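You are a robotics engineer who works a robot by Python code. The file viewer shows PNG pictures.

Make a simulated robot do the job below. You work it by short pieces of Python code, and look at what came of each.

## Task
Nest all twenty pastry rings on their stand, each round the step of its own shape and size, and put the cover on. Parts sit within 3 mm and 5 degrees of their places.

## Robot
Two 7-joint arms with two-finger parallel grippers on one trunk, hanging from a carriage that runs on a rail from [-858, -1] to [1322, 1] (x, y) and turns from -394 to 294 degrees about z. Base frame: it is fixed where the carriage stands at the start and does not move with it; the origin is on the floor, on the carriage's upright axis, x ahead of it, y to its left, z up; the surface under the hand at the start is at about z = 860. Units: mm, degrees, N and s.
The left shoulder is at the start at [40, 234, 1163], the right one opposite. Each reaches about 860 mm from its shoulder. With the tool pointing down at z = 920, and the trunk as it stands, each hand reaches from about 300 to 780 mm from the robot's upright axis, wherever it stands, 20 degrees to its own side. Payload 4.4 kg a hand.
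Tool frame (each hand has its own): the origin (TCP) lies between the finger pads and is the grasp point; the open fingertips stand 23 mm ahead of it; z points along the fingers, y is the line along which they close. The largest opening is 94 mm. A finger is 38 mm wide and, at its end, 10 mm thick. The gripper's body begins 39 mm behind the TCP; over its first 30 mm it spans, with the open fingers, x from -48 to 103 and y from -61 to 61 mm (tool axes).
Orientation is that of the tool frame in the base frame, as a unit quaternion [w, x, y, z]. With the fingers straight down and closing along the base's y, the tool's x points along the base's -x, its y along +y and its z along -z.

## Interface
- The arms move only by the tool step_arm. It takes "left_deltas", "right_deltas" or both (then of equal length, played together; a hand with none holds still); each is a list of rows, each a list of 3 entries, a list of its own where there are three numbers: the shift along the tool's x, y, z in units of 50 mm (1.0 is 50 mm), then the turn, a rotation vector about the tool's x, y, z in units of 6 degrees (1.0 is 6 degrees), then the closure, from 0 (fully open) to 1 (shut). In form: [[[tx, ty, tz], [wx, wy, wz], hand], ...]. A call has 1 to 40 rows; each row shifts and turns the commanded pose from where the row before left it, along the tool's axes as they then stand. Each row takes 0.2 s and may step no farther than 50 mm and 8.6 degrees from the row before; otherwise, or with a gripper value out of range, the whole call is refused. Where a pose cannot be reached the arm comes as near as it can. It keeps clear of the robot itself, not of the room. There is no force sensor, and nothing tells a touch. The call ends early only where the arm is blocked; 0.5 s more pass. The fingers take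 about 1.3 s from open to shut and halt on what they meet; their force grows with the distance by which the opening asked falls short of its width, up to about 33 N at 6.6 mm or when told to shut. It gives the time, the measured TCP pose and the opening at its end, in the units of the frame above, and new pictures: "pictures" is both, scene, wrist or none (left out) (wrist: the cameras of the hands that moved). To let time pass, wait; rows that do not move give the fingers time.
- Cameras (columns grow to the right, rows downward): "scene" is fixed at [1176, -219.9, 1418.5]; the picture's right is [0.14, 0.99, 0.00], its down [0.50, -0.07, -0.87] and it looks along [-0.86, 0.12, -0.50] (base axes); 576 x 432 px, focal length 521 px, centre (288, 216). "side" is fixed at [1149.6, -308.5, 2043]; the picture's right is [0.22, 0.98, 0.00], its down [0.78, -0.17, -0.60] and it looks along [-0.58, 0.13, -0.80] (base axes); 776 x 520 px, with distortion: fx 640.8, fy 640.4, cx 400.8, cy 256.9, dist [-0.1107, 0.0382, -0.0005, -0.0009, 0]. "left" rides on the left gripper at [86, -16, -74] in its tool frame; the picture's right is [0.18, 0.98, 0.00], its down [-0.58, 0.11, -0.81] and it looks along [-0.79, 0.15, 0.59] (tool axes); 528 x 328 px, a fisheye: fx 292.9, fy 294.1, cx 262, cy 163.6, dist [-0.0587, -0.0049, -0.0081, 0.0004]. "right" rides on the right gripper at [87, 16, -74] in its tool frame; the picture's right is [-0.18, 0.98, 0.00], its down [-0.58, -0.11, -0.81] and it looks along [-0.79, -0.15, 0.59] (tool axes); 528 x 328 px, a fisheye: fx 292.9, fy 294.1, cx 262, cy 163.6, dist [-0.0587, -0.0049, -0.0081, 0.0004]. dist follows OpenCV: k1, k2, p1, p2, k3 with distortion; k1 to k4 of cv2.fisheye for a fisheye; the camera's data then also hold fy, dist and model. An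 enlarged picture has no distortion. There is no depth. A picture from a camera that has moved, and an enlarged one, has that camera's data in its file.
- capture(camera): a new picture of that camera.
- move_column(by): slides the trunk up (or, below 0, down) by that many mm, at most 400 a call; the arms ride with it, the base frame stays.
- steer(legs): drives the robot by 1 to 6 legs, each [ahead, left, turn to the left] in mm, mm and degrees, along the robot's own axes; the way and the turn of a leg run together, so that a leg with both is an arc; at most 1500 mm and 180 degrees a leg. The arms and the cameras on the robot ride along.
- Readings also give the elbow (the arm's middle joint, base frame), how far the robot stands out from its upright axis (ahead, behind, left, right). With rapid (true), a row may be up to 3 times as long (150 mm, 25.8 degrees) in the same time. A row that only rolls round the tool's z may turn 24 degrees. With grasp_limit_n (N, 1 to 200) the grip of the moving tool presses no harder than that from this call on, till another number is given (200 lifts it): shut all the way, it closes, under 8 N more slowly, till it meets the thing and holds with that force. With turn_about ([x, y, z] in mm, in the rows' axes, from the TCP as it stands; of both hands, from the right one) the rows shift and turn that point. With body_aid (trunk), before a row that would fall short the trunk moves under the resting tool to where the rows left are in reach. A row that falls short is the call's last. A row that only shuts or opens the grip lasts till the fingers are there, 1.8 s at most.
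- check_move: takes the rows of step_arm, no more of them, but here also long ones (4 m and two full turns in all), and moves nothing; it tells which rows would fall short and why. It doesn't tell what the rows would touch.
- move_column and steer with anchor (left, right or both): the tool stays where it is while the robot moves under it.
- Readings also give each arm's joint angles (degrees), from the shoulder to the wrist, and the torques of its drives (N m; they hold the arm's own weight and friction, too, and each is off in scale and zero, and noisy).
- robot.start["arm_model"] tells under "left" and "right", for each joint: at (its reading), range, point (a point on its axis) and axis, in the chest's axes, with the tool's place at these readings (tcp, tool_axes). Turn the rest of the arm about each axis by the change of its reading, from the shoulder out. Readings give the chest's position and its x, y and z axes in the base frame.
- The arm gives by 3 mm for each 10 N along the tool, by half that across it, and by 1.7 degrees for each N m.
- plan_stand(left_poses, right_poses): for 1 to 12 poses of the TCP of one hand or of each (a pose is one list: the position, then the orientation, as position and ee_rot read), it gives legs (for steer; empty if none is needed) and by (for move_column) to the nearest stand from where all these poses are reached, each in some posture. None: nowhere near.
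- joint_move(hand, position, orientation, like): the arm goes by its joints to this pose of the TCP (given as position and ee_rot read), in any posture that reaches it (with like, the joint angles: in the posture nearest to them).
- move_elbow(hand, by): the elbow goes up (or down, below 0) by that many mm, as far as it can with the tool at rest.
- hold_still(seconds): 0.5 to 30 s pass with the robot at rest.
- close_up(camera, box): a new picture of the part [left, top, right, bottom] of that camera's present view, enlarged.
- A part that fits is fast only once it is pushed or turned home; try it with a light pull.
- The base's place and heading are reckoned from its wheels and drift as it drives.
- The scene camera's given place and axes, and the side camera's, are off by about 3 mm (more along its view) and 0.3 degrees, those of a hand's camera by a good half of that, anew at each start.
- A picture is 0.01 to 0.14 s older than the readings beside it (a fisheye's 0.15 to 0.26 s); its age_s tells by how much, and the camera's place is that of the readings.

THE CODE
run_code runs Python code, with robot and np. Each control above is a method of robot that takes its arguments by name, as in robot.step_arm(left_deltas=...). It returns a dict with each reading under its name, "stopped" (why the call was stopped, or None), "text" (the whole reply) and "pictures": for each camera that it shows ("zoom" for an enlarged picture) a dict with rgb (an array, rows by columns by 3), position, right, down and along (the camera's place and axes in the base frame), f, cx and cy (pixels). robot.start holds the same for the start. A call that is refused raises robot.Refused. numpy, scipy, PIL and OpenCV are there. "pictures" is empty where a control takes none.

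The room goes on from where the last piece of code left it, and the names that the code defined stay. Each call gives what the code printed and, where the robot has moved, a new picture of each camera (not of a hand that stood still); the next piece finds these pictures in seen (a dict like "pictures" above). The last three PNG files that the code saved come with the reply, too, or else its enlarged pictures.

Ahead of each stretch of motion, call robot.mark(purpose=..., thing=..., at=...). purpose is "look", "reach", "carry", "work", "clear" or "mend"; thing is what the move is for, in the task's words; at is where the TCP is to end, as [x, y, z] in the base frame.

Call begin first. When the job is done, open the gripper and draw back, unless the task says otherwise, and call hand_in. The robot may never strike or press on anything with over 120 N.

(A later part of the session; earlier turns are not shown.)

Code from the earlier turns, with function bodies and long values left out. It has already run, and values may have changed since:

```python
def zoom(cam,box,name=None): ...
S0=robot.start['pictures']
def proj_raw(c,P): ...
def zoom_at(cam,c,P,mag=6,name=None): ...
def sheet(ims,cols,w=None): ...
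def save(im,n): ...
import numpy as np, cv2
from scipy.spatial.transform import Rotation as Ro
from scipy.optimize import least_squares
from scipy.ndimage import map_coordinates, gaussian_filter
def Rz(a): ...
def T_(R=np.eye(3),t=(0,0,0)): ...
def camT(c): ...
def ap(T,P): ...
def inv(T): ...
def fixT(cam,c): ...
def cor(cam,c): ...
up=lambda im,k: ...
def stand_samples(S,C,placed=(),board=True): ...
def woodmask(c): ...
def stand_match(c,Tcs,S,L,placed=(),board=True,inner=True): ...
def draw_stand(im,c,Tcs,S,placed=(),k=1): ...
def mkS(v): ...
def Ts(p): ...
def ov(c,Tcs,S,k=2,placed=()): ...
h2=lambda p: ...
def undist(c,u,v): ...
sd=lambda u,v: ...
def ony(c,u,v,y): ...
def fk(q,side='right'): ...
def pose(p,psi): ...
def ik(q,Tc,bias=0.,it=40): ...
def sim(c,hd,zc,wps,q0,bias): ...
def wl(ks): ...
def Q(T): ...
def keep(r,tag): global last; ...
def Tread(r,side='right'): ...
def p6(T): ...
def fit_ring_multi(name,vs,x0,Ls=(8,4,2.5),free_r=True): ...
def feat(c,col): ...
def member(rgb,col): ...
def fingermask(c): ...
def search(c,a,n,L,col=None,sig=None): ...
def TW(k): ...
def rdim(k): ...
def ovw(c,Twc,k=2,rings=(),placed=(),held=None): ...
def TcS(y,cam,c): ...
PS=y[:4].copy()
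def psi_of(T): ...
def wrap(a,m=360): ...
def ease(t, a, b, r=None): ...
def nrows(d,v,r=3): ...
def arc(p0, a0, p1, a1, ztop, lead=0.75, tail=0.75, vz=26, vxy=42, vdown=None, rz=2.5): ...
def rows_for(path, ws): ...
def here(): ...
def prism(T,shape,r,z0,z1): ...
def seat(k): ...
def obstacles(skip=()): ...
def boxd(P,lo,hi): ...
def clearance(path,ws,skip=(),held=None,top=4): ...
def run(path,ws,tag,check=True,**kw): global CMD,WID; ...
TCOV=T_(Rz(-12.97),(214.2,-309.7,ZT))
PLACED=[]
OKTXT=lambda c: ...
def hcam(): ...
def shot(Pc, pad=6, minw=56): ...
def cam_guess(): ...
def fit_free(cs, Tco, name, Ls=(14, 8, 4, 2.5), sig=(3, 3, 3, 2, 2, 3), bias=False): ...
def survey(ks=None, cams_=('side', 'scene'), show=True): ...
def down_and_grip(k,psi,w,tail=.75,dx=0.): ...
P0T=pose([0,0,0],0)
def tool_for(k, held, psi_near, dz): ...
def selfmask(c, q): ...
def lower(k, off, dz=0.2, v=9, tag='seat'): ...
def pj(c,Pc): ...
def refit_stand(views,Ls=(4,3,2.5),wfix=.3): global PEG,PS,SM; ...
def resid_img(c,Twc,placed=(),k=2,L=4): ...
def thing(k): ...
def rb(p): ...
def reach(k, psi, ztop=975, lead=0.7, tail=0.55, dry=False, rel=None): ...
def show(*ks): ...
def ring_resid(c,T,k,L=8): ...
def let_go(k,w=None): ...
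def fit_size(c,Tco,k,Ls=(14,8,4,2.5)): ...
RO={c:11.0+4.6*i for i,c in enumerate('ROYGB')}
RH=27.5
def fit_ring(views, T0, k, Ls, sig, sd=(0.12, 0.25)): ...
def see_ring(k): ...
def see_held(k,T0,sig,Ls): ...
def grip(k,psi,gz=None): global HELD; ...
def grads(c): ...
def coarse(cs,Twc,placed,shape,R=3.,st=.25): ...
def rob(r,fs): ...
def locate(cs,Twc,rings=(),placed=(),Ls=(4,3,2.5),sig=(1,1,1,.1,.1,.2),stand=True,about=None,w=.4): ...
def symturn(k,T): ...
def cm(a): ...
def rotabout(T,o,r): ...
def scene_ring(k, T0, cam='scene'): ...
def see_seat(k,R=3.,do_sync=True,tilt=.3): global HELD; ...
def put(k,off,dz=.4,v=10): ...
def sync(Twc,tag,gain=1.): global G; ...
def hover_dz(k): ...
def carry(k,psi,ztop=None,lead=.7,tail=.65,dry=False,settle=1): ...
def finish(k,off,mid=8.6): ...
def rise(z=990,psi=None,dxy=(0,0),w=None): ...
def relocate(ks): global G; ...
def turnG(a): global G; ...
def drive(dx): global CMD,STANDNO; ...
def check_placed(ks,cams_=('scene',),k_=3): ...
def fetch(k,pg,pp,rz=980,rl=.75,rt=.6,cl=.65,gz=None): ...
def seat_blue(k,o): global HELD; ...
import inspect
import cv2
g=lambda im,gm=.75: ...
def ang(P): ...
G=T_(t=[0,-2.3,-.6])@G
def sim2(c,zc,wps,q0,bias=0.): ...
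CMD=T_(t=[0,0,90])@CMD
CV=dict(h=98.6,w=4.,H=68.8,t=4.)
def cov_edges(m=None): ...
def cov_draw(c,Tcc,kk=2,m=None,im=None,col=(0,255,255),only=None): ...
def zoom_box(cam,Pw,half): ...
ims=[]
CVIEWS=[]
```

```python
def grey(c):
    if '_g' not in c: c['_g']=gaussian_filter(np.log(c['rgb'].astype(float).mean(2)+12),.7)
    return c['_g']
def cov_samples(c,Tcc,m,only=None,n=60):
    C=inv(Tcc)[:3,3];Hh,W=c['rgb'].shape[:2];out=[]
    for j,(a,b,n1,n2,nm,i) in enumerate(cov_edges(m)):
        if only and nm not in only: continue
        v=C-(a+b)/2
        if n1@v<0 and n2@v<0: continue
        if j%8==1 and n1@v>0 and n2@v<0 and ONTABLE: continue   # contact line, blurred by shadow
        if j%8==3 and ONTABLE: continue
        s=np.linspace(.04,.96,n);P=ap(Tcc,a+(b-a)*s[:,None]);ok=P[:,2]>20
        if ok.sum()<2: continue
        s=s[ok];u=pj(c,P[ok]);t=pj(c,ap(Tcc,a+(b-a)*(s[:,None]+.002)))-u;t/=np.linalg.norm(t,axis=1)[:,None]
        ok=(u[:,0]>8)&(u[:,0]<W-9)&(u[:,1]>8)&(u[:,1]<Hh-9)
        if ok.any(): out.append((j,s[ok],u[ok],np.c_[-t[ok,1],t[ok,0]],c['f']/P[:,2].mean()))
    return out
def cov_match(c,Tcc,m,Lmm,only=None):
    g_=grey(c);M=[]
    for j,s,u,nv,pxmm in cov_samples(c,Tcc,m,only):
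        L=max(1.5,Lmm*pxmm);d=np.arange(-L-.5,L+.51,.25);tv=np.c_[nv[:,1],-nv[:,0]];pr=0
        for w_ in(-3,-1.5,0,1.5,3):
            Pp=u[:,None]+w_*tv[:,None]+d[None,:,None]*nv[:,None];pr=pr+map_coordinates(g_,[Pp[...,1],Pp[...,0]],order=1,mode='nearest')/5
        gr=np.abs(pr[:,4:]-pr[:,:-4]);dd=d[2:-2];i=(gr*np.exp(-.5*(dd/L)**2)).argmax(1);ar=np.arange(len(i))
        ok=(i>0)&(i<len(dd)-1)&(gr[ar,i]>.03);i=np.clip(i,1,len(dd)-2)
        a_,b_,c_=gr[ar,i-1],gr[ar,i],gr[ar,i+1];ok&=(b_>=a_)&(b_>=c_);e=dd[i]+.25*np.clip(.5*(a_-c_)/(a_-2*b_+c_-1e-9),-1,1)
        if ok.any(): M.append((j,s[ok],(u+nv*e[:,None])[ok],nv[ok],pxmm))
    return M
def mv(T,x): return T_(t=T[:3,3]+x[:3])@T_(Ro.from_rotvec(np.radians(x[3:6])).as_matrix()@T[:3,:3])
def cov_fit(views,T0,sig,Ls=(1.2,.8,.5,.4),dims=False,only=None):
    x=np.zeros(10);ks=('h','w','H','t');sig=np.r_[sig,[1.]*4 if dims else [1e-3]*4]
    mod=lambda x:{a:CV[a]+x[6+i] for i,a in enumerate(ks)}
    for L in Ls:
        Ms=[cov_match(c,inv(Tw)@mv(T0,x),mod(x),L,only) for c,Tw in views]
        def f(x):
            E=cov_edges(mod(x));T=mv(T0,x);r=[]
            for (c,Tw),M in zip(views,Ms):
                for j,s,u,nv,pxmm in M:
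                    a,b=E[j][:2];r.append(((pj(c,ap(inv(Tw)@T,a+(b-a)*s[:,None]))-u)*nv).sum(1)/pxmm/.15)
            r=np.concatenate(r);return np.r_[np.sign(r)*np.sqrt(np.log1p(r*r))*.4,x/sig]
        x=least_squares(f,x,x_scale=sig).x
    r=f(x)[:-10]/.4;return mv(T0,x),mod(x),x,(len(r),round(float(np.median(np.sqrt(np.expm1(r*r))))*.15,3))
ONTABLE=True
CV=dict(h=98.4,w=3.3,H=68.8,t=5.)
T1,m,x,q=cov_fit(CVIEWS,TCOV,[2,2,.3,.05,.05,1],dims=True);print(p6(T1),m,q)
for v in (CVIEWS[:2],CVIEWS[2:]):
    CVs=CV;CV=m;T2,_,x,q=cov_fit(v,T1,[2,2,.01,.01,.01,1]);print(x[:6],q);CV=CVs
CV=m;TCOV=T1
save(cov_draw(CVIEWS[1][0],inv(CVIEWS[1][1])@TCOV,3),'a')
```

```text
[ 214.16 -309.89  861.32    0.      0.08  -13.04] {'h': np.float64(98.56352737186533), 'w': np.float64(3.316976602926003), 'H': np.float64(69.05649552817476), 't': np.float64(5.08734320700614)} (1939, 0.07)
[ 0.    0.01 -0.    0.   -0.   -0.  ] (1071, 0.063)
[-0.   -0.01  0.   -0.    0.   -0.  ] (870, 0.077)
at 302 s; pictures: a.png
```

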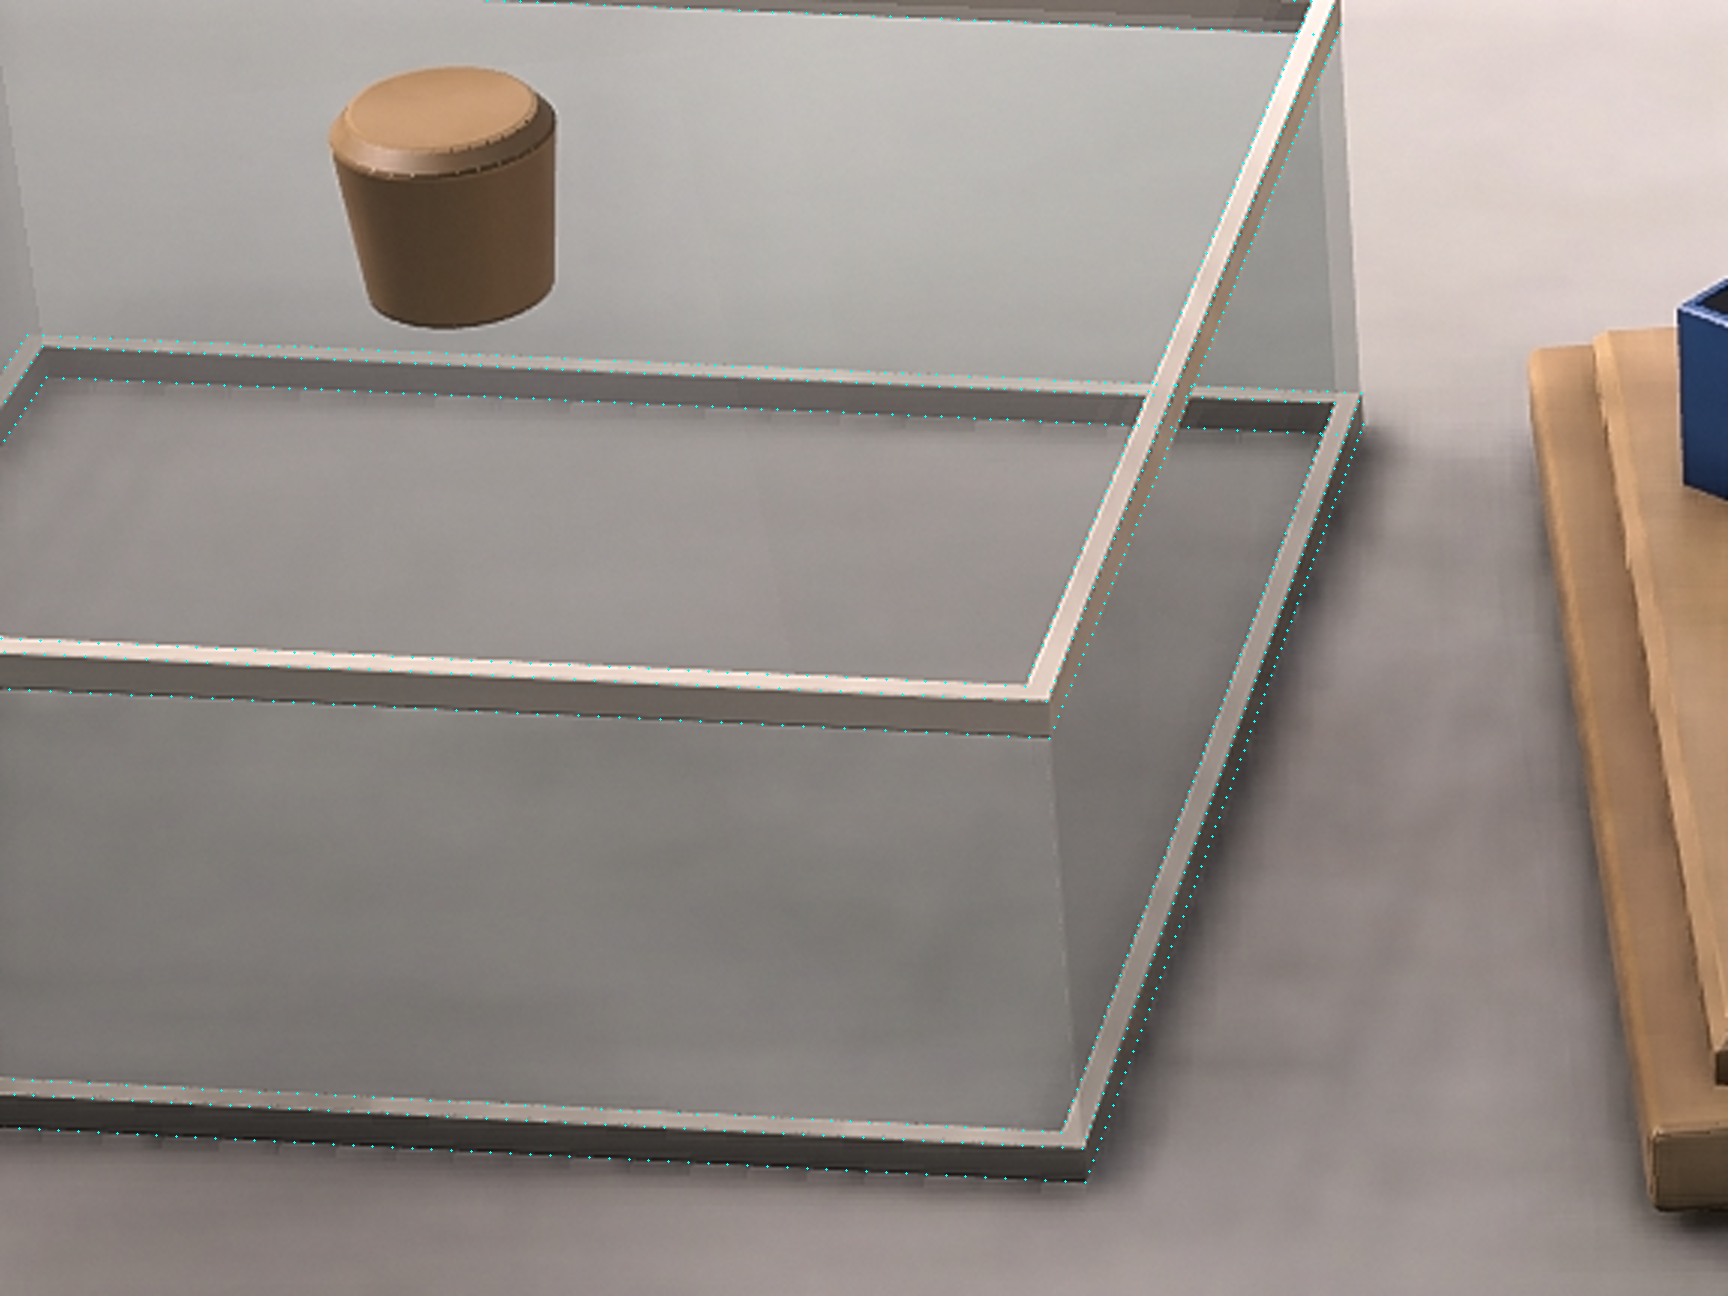

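```python
_cov_edges=cov_edges
def plate_edges(m=None):
    m=m or CV;h,w,H,t=m['h'],m['w'],m['H'],m['t'];E=[];s=np.sqrt(.5)
    for i in range(4):
        R=Rz(90*i)
        for r_,z_,n1,n2 in((h,-H,(1,0,0),(1,0,0)),(h,-t,(1,0,0),(s,0,s)),(h-w,0,(0,0,1),(s,0,s))):
            E.append((R@[r_,-r_,z_],R@[r_,r_,z_],R@np.array(n1,float),R@np.array(n2,float),'b',i))
    return E
TP=Ts(PS)@T_(t=[.8,.72,0]);print(p6(TP))
PV=[]
for cam,half,ps in(('scene',48,([50,-50,0],[50,50,0],[-50,-50,0],[-50,50,0])),('side',66,([0,-20,0],[0,20,0]))):
    for p in ps:
        c=zoom_box(cam,ap(TP,np.array([p],float))[0],half);PV.append((c,fixT(cam,c)))
CVC=CV;cov_edges=plate_edges;CV=dict(h=93.7,w=2.,H=7.5,t=2.);ONTABLE=False
try:
    T1,m,x,q=cov_fit(PV,TP,[1,1,.2,.05,.05,.5],dims=True,Ls=(.8,.6,.5,.4));print(p6(T1),m,q);CV=m;MPL=m
    for v in (PV[:4],PV[4:]):
        T2,_,x,q=cov_fit(v,T1,[2,2,.01,.01,.01,1],Ls=(.6,.5,.4));print(x[:6],q)
    ims=[cov_draw(c,inv(Tw)@T1,2) for c,Tw in PV]
finally:
    cov_edges=_cov_edges;CV=CVC;ONTABLE=True
TPL=T1
save(sheet(ims[:4],2,900),'a');save(ims[4],'b')
```

```text
[249.38 -64.74 882.95   0.     0.     0.07]
[250.64 -64.97 883.26  -0.01   0.     0.05] {'h': np.float64(93.3265556809935), 'w': np.float64(1.7145903333712174), 'H': np.float64(7.221295688396751), 't': np.float64(1.6233517949491667)} (1124, 0.043)
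[-0.01  0.    0.    0.    0.    0.01] (588, 0.036)
[ 0.03 -0.01 -0.   -0.    0.   -0.01] (506, 0.038)
at 302 s; pictures: a.png, b.png
```

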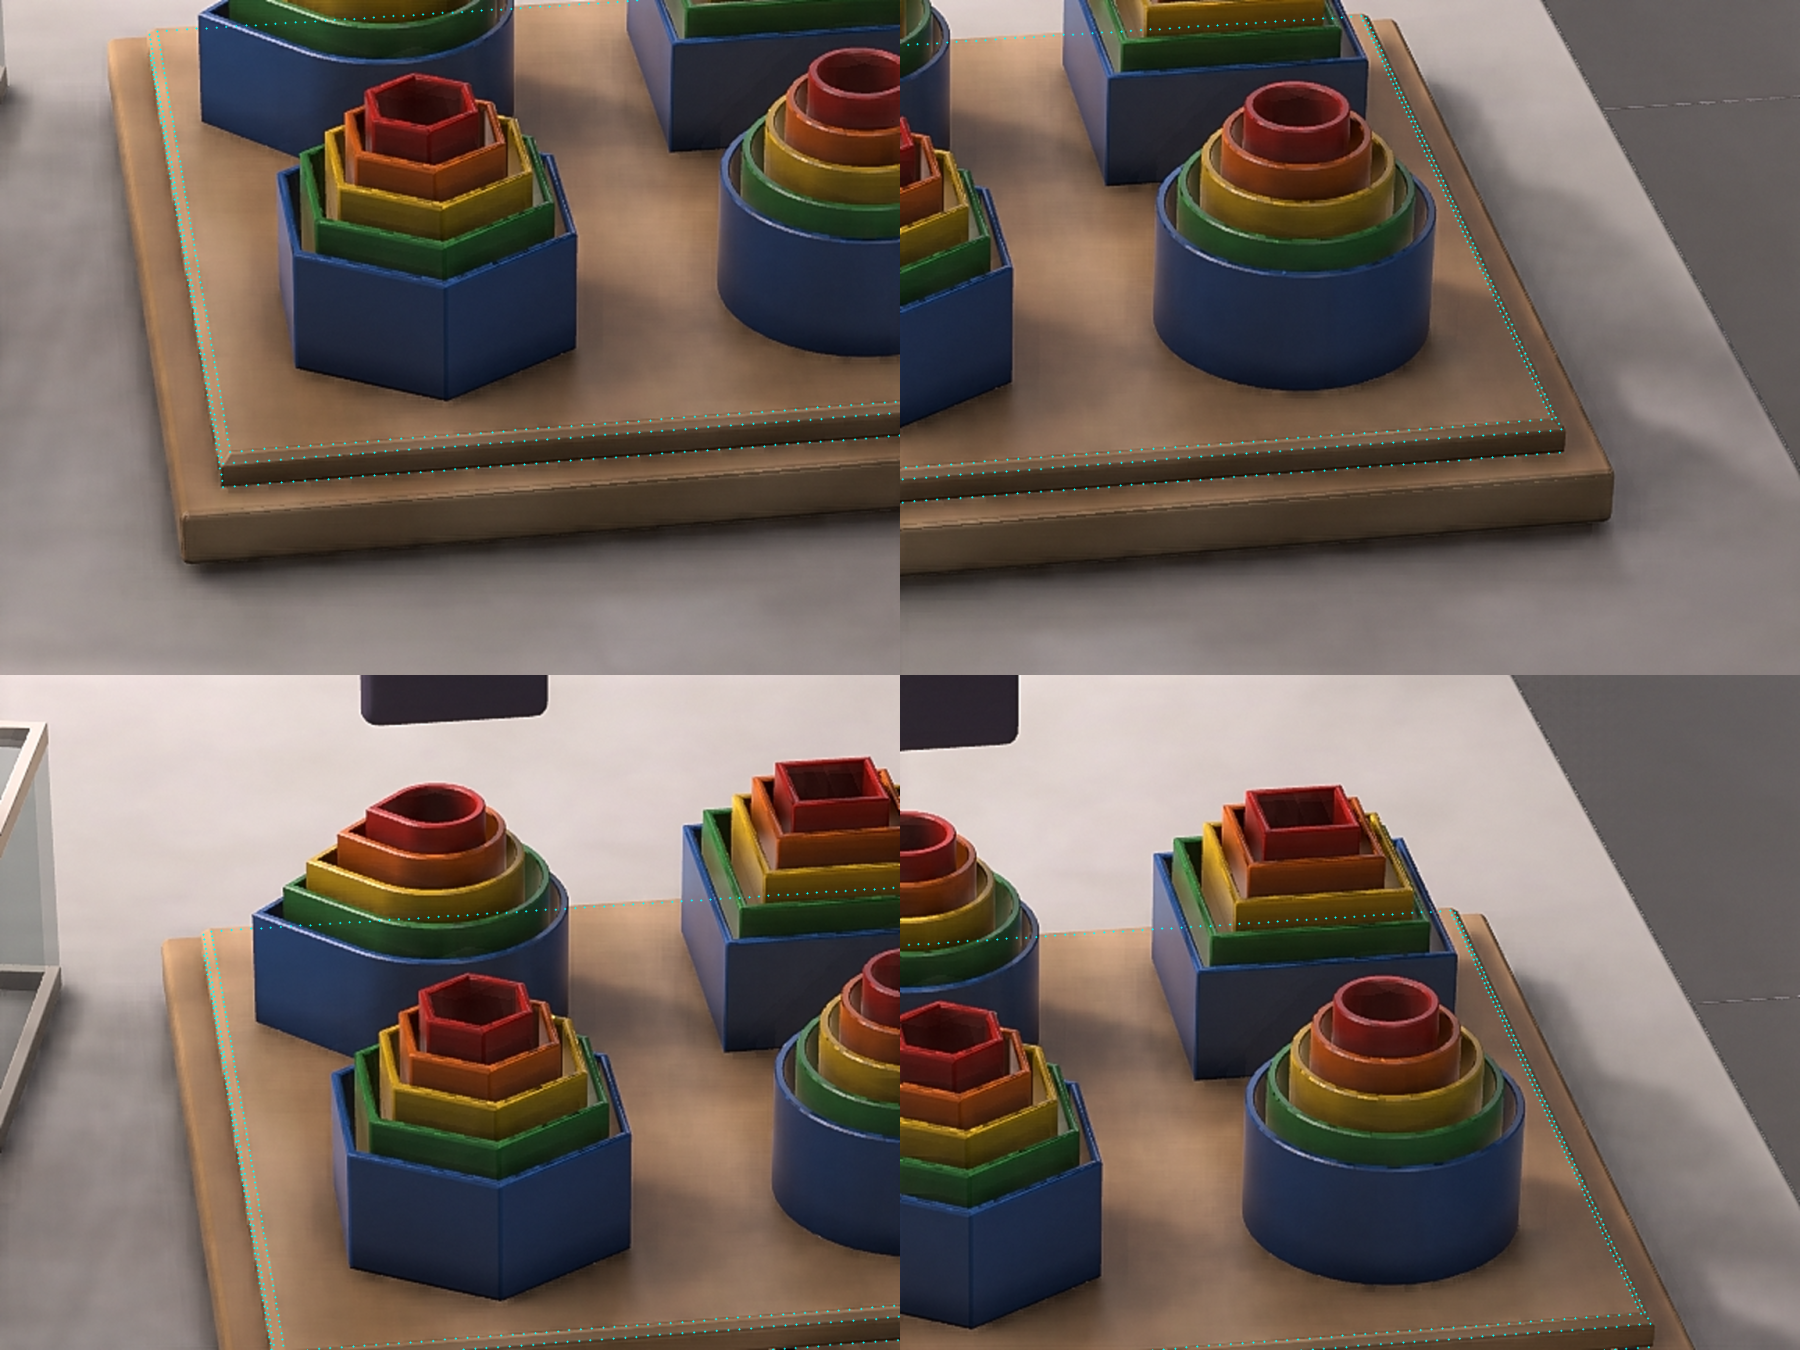

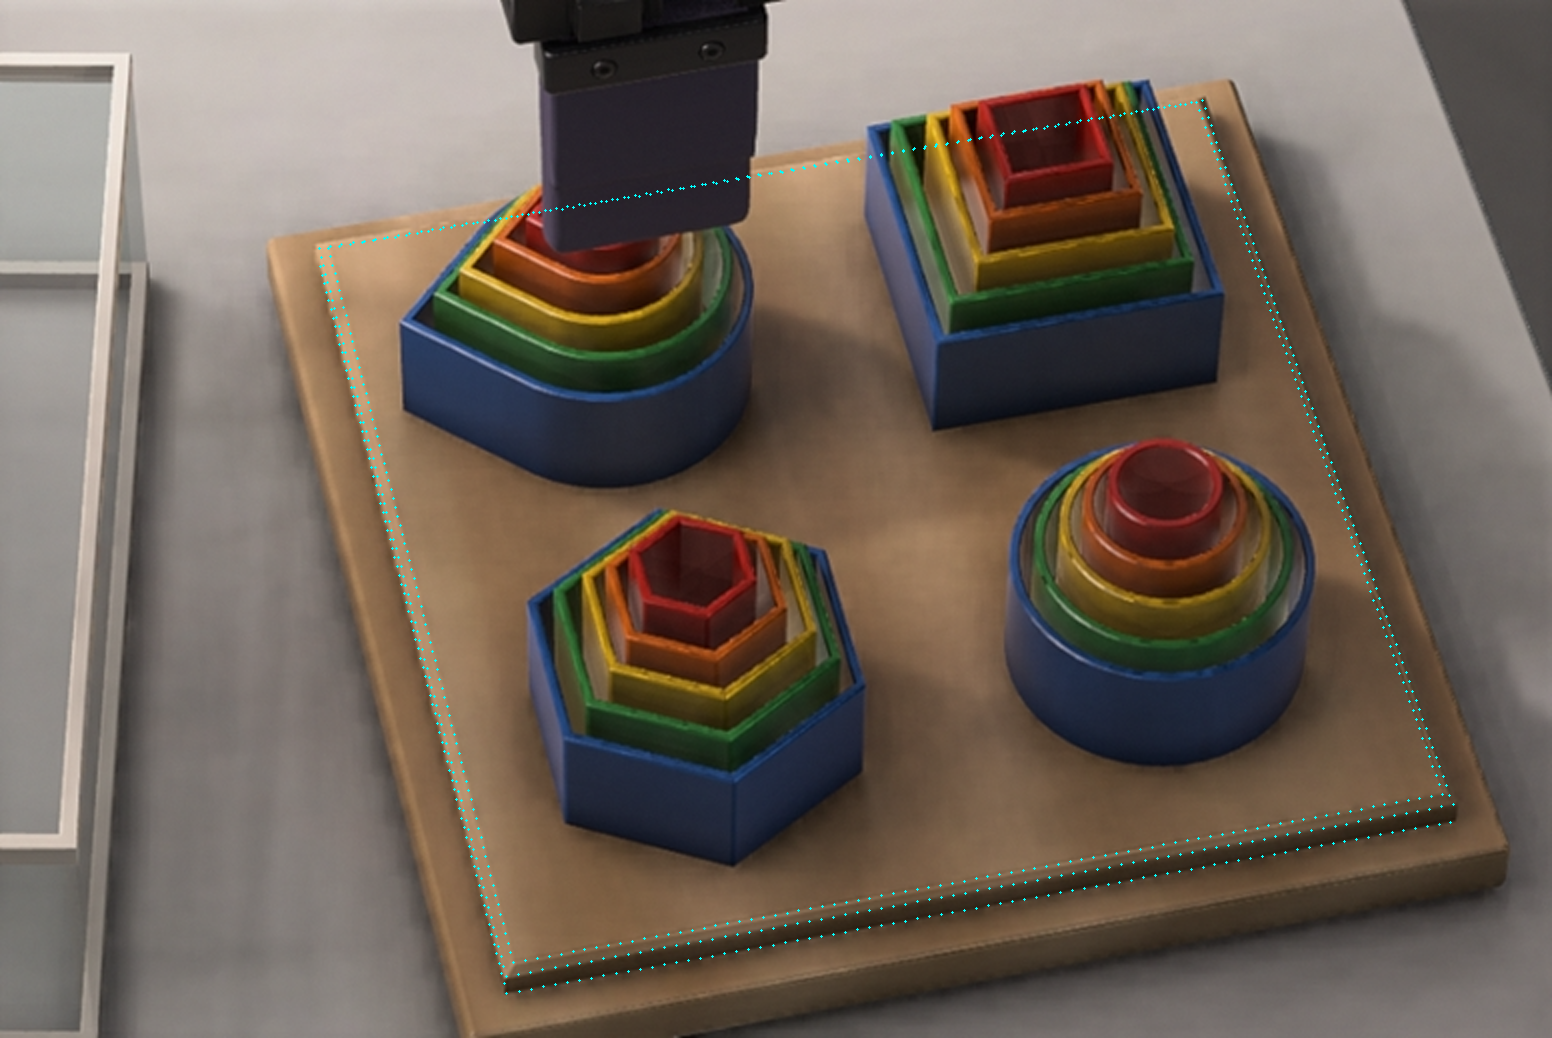

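```python
p0,a0=here();KN=np.array([*TCOV[:2,3],957.]);PSC=90+p6(TCOV)[5]
path=arc(p0,a0,KN+[0,0,30],PSC,p0[2],lead=0,tail=.3);path=np.r_[path,path[-1:]]
ws=np.full(len(path),52.);cl=clearance(path,ws);print(cl);assert cl[0][1][0]>8
robot.mark(purpose='reach',thing='cover',at=rb(KN))
run(path,ws,'reach cover')
def hand_views(T,pts,r=28):
    Tg=cam_guess();V=[]
    for p in pts:
        Pc=ap(inv(Tg)@T,np.array(p,float)+r*np.array([[i,j,0] for i in(-1,1) for j in(-1,1)]))
        try: V.append((shot(Pc),Tg))
        except Exception as e: print('no view',p,e)
    return V
HV=hand_views(TCOV,[(75,75,35),(-75,75,35),(0,0,80)],r=40)
save(sheet([cov_draw(c,inv(Tw)@TCOV,2) for c,Tw in HV],2,800),'a')
```

```text
[('knob', (13.6, 'tip', 9.0)), ('cover', (33.8, 'tip', 9.0)), ('R_drop', (46.2, 'tip', 2.0)), ('O_drop', (50.9, 'tip', 2.0))]
reach cover t=304.2 stop: None [217.4, -313.0, 984.9] [0.0, -0.622, 0.783, 0.002] w 51.3 q [-13  73 -85 116 -12 -43  59] el [366.4, -447.1, 1404.4]
   reading-cmd (base) [-1.47 -1.87  3.11] rot(tool) [-0.18 -0.14  0.09] rows 10
at 304 s; pictures: scene, right, side, a.png
```

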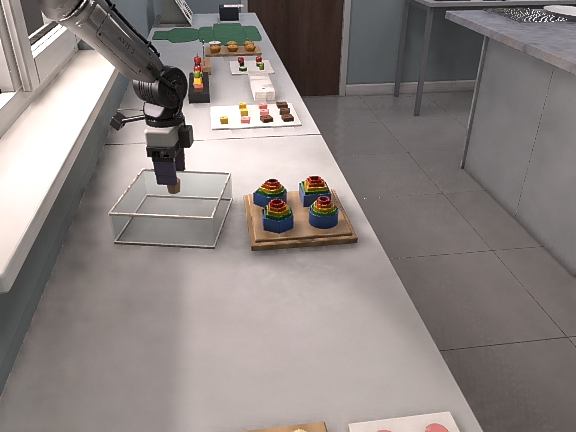

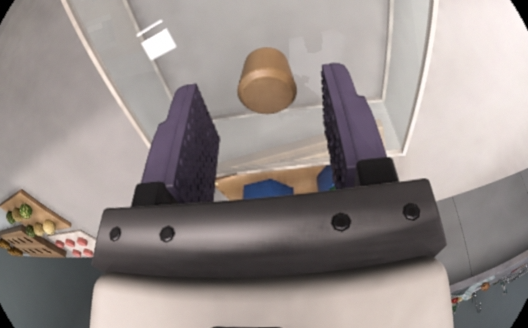

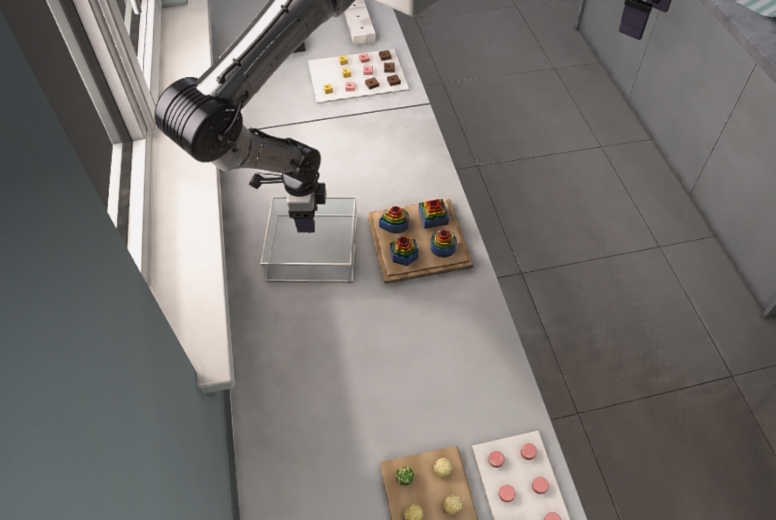

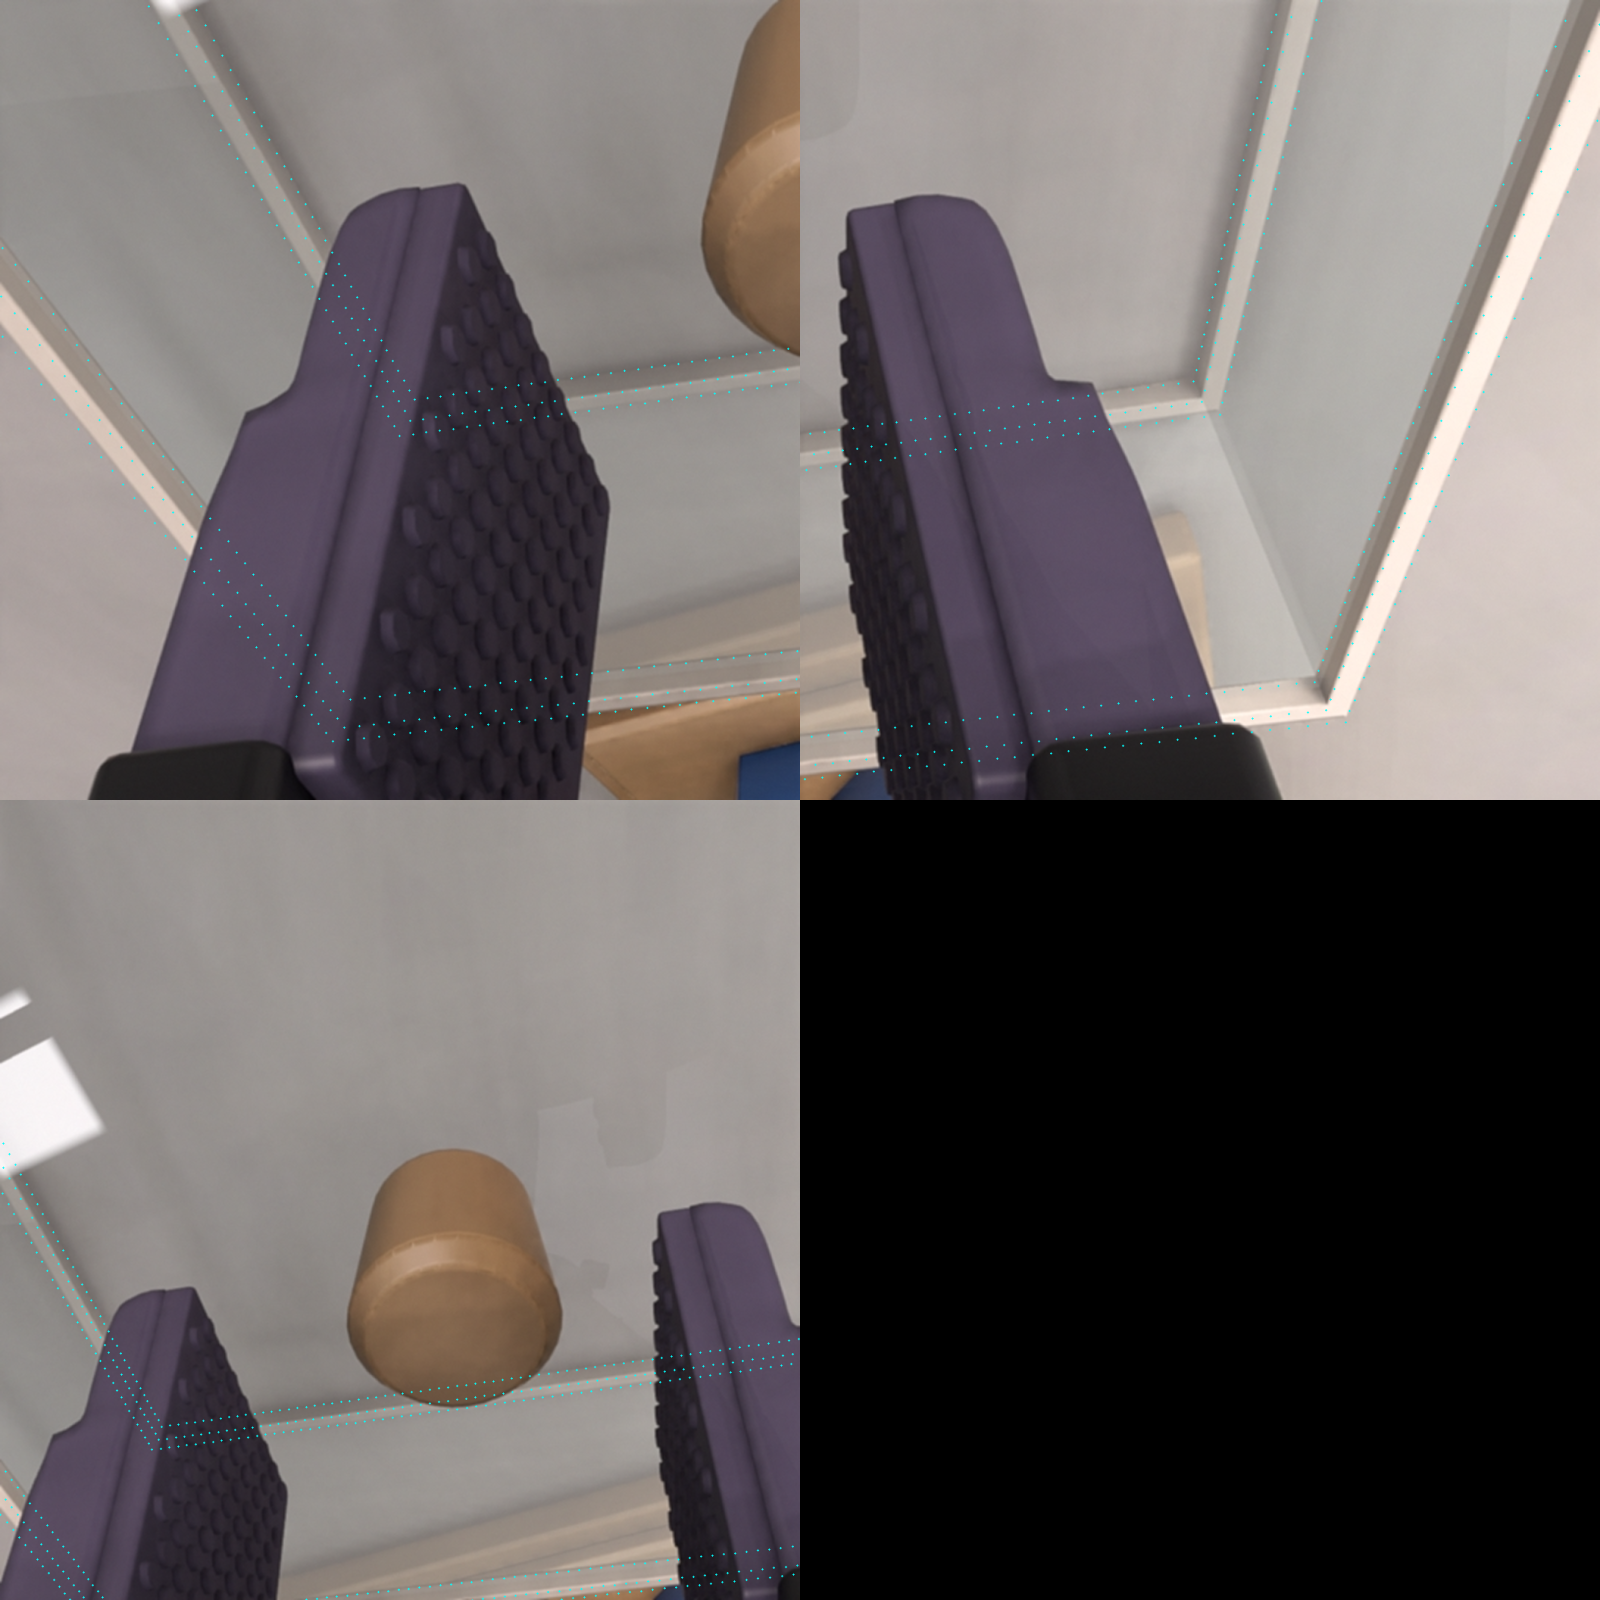

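```python
T1,_,x,q=cov_fit(HV,TCOV,[2,2,2,.3,.3,.5],Ls=(2,1.4,.8,.5,.4));print(x[:6],q)
assert np.abs(x[:3]).max()<3
kn=ap(T1,np.array([[0,0,92.]]))[0]-ap(TCOV,np.array([[0,0,92.]]))[0];print('knob off',kn)
p0,a0=here();p1=KN+kn-Rz(PSC)@[0,-.55,0];a1=PSC+x[5]*.5
n=5;t=np.arange(1,n+1.);s=ease(t,0,3,1)
path=np.c_[p0[0]+(p1[0]-p0[0])*s,p0[1]+(p1[1]-p0[1])*s,p0[2]+(p1[2]-p0[2])*ease(t,0,n,2),a0+(a1-a0)*s]
path=np.r_[path,path[-1:]];ws=np.r_[np.full(n,52.),0];print(np.round(path,1))
run(path,ws,'grip cover',grasp_limit_n=32)
GCOV=inv(G@CMD)@T1
HV=hand_views(T1,[(75,75,35),(-75,75,35),(0,0,80)],r=40)
T2,_,x,q=cov_fit(HV,T1,[2,2,2,.3,.3,.5],Ls=(2,1.4,.8,.5,.4));print(x[:6],q);GCOV=inv(G@CMD)@T2;print(p6(P0T@GCOV))
save(sheet([cov_draw(c,inv(Tw)@T2,2) for c,Tw in HV]+[up(zoom_box('scene',KN-[0,0,15],48)['rgb'],2)],2,800),'a')
```

```text
[-0.13  0.28 -1.   -0.05 -0.21  0.09] (286, 0.04)
knob off [-0.46  0.36 -1.  ]
[[ 213.9 -309.8  985.1   77. ]
 [ 213.4 -309.5  976.7   77. ]
 [ 213.2 -309.4  966.3   77. ]
 [ 213.2 -309.4  957.9   77. ]
 [ 213.2 -309.4  956.    77. ]
 [ 213.2 -309.4  956.    77. ]]
grip cover t=306.3 stop: None [215.9, -310.6, 953.8] [-0.003, -0.623, 0.782, 0.0] w 27.7 q [-12  69 -85 110 -10 -41  58] el [355.2, -438.3, 1378.6]
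   reading-cmd (base) [-1.96  0.05  3.02] rot(tool) [-0.21  0.27 -0.03] rows 6
[-0.95 -3.4   0.84  0.28  0.06 -0.14] (334, 0.024)
[ -3.54  -0.74 -94.83   0.19  -0.2  -90.09]
at 306 s; pictures: scene, right, side, a.png
```

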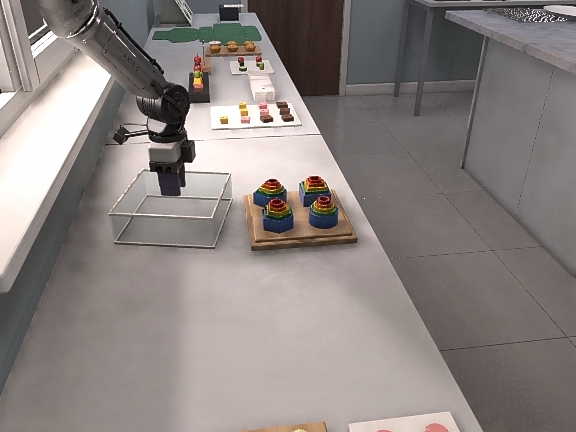

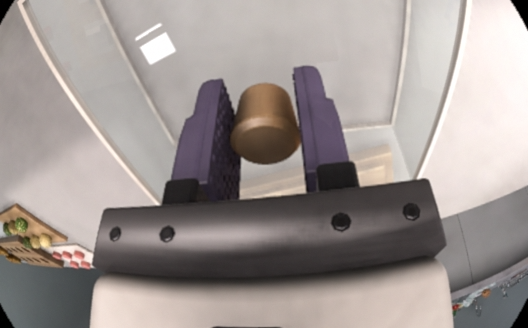

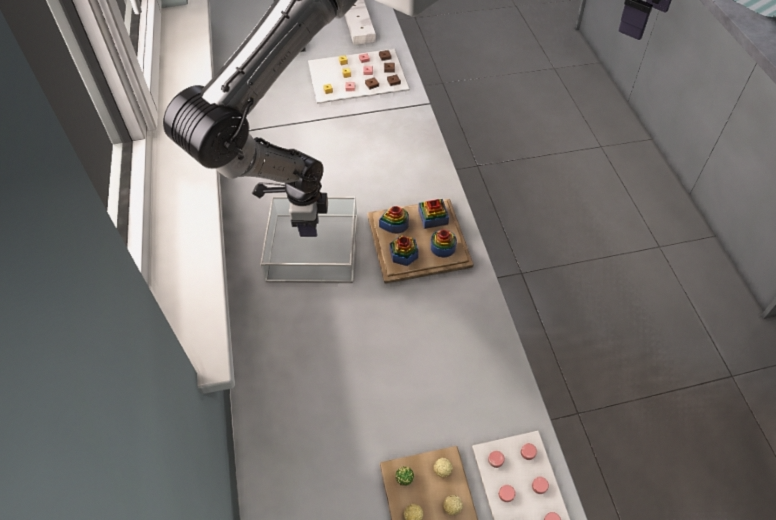

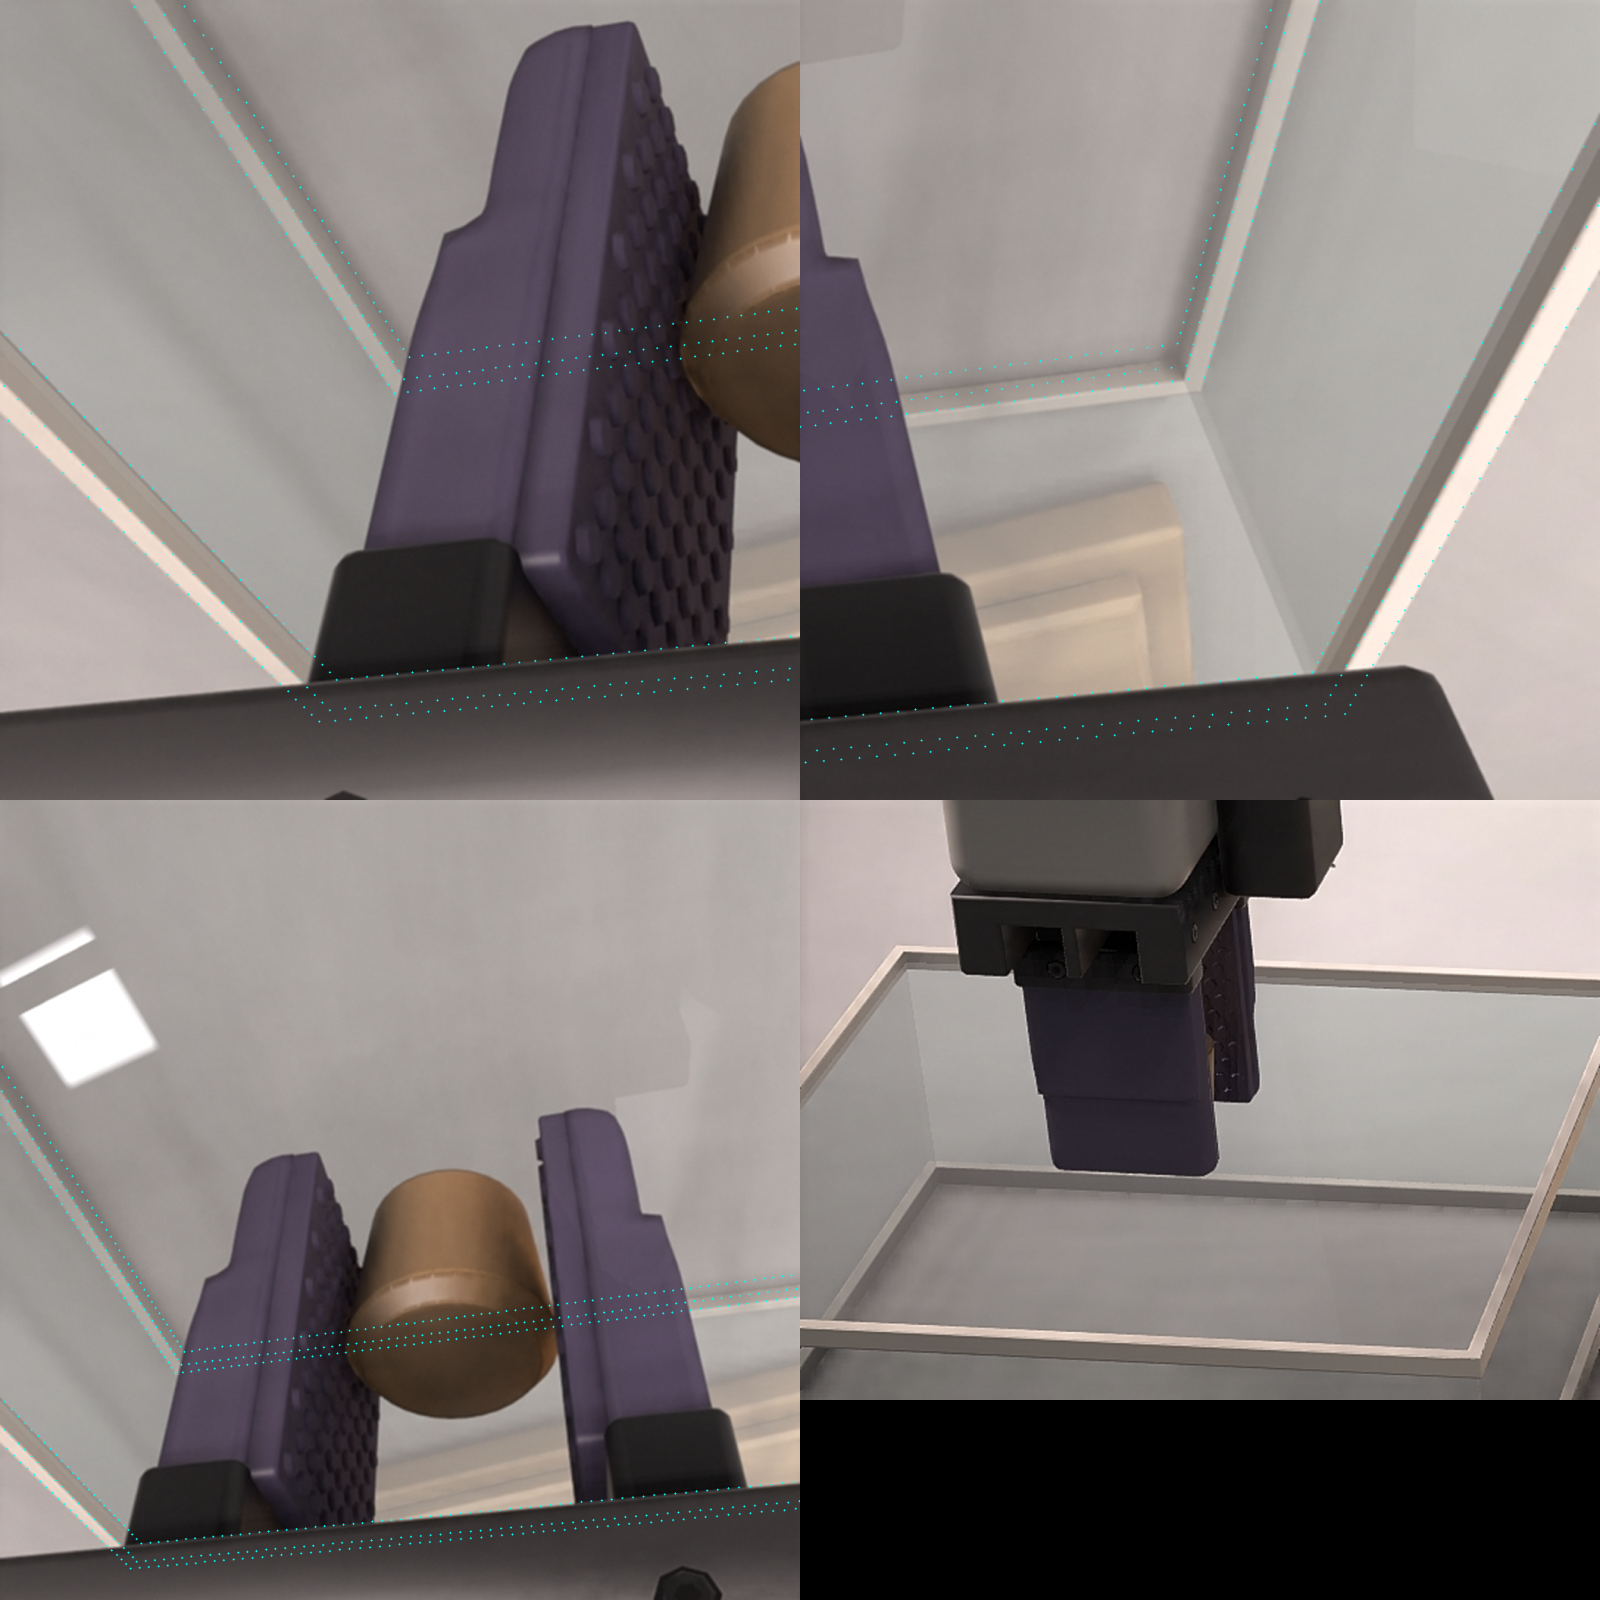

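```python
def fixed_views(T,z=30):
    V=[]
    for cam,half,ps in(('scene',50,([50,-50,z],[50,50,z],[-50,-50,z+20],[-50,50,z+20])),('side',70,([0,-25,z],[0,25,z]))):
        for p in ps:
            c=zoom_box(cam,ap(T,np.array([p],float))[0],half);V.append((c,fixT(cam,c)))
    return V
V=fixed_views(TCOV);T3,_,x,q=cov_fit(V,TCOV,[2,2,.5,.2,.2,1]);print('cover moved at the grip',x[:6],q)
GCOV=inv(G@CMD)@T3;print(p6(P0T@GCOV))
p0,a0=here();TGT=T_(Rz(p6(TPL)[5]),[*TPL[:2,3],875.4])
da=p6(TGT)[5]-p6(T3)[5];rel=p0-T3[:3,3]
p1=TGT[:3,3]+Rz(da)@rel+[0,0,949-875.4]
path=arc(p0,a0,p1,a0+da,p1[2],lead=.9,tail=0,vz=20,vxy=28);path=np.r_[path,path[-1:],path[-1:]]
print(np.round(path,1))
# cover's lower rim against the stand and rings along the path
def rim_clear(path):
    best=1e9
    for p in path:
        T=T_(Rz(p[3]-a0),p[:3])@T_(t=-p0)@T3
        rim=ap(T,np.concatenate([(Rz(90*i)@np.c_[np.full(60,98.6),np.linspace(-98.6,98.6,60),np.zeros(60)].T).T for i in range(4)]))
        loc=ap(inv(TPL),rim);d=np.c_[np.abs(loc[:,0])-103,np.abs(loc[:,1])-103,rim[:,2]-935.]
        best=min(best,np.linalg.norm(np.maximum(d,0),axis=1).min())
    return best
print('clear',rim_clear(path))
```

```text
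cover moved at the grip [ 0.4  -0.18 -0.04 -0.    0.    0.02] (3080, 0.073)
[ -0.33  -1.51 -94.72   0.06   0.08 -90.02]
[[ 213.2 -309.4  958.1   77. ]
 [ 213.2 -309.4  969.5   77. ]
 [ 213.2 -309.4  987.9   77. ]
 [ 213.2 -309.4 1006.9   77. ]
 [ 213.2 -309.4 1025.8   77. ]
 [ 213.2 -309.4 1039.7   77. ]
 [ 213.2 -309.2 1043.7   77. ]
 [ 214.1 -303.2 1043.7   77.6]
 [ 216.7 -285.3 1043.7   78.8]
 [ 220.5 -259.7 1043.7   80.1]
 [ 224.3 -233.4 1043.7   81.3]
 [ 228.2 -207.1 1043.7   82.6]
 [ 232.  -180.8 1043.7   83.8]
 [ 235.9 -154.6 1043.7   85.1]
 [ 239.8 -128.3 1043.7   86.4]
 [ 243.6 -102.  1043.7   87.6]
 [ 247.   -78.8 1043.7   88.9]
 [ 248.8  -66.7 1043.7   89.9]
 [ 249.1  -64.6 1043.7   90.1]
 [ 249.1  -64.6 1043.7   90.1]
 [ 249.1  -64.6 1043.7   90.1]]
clear 13.834669343131964
at 306 s; pictures: 842_zoom.png, 843_zoom.png, 844_zoom.png
```

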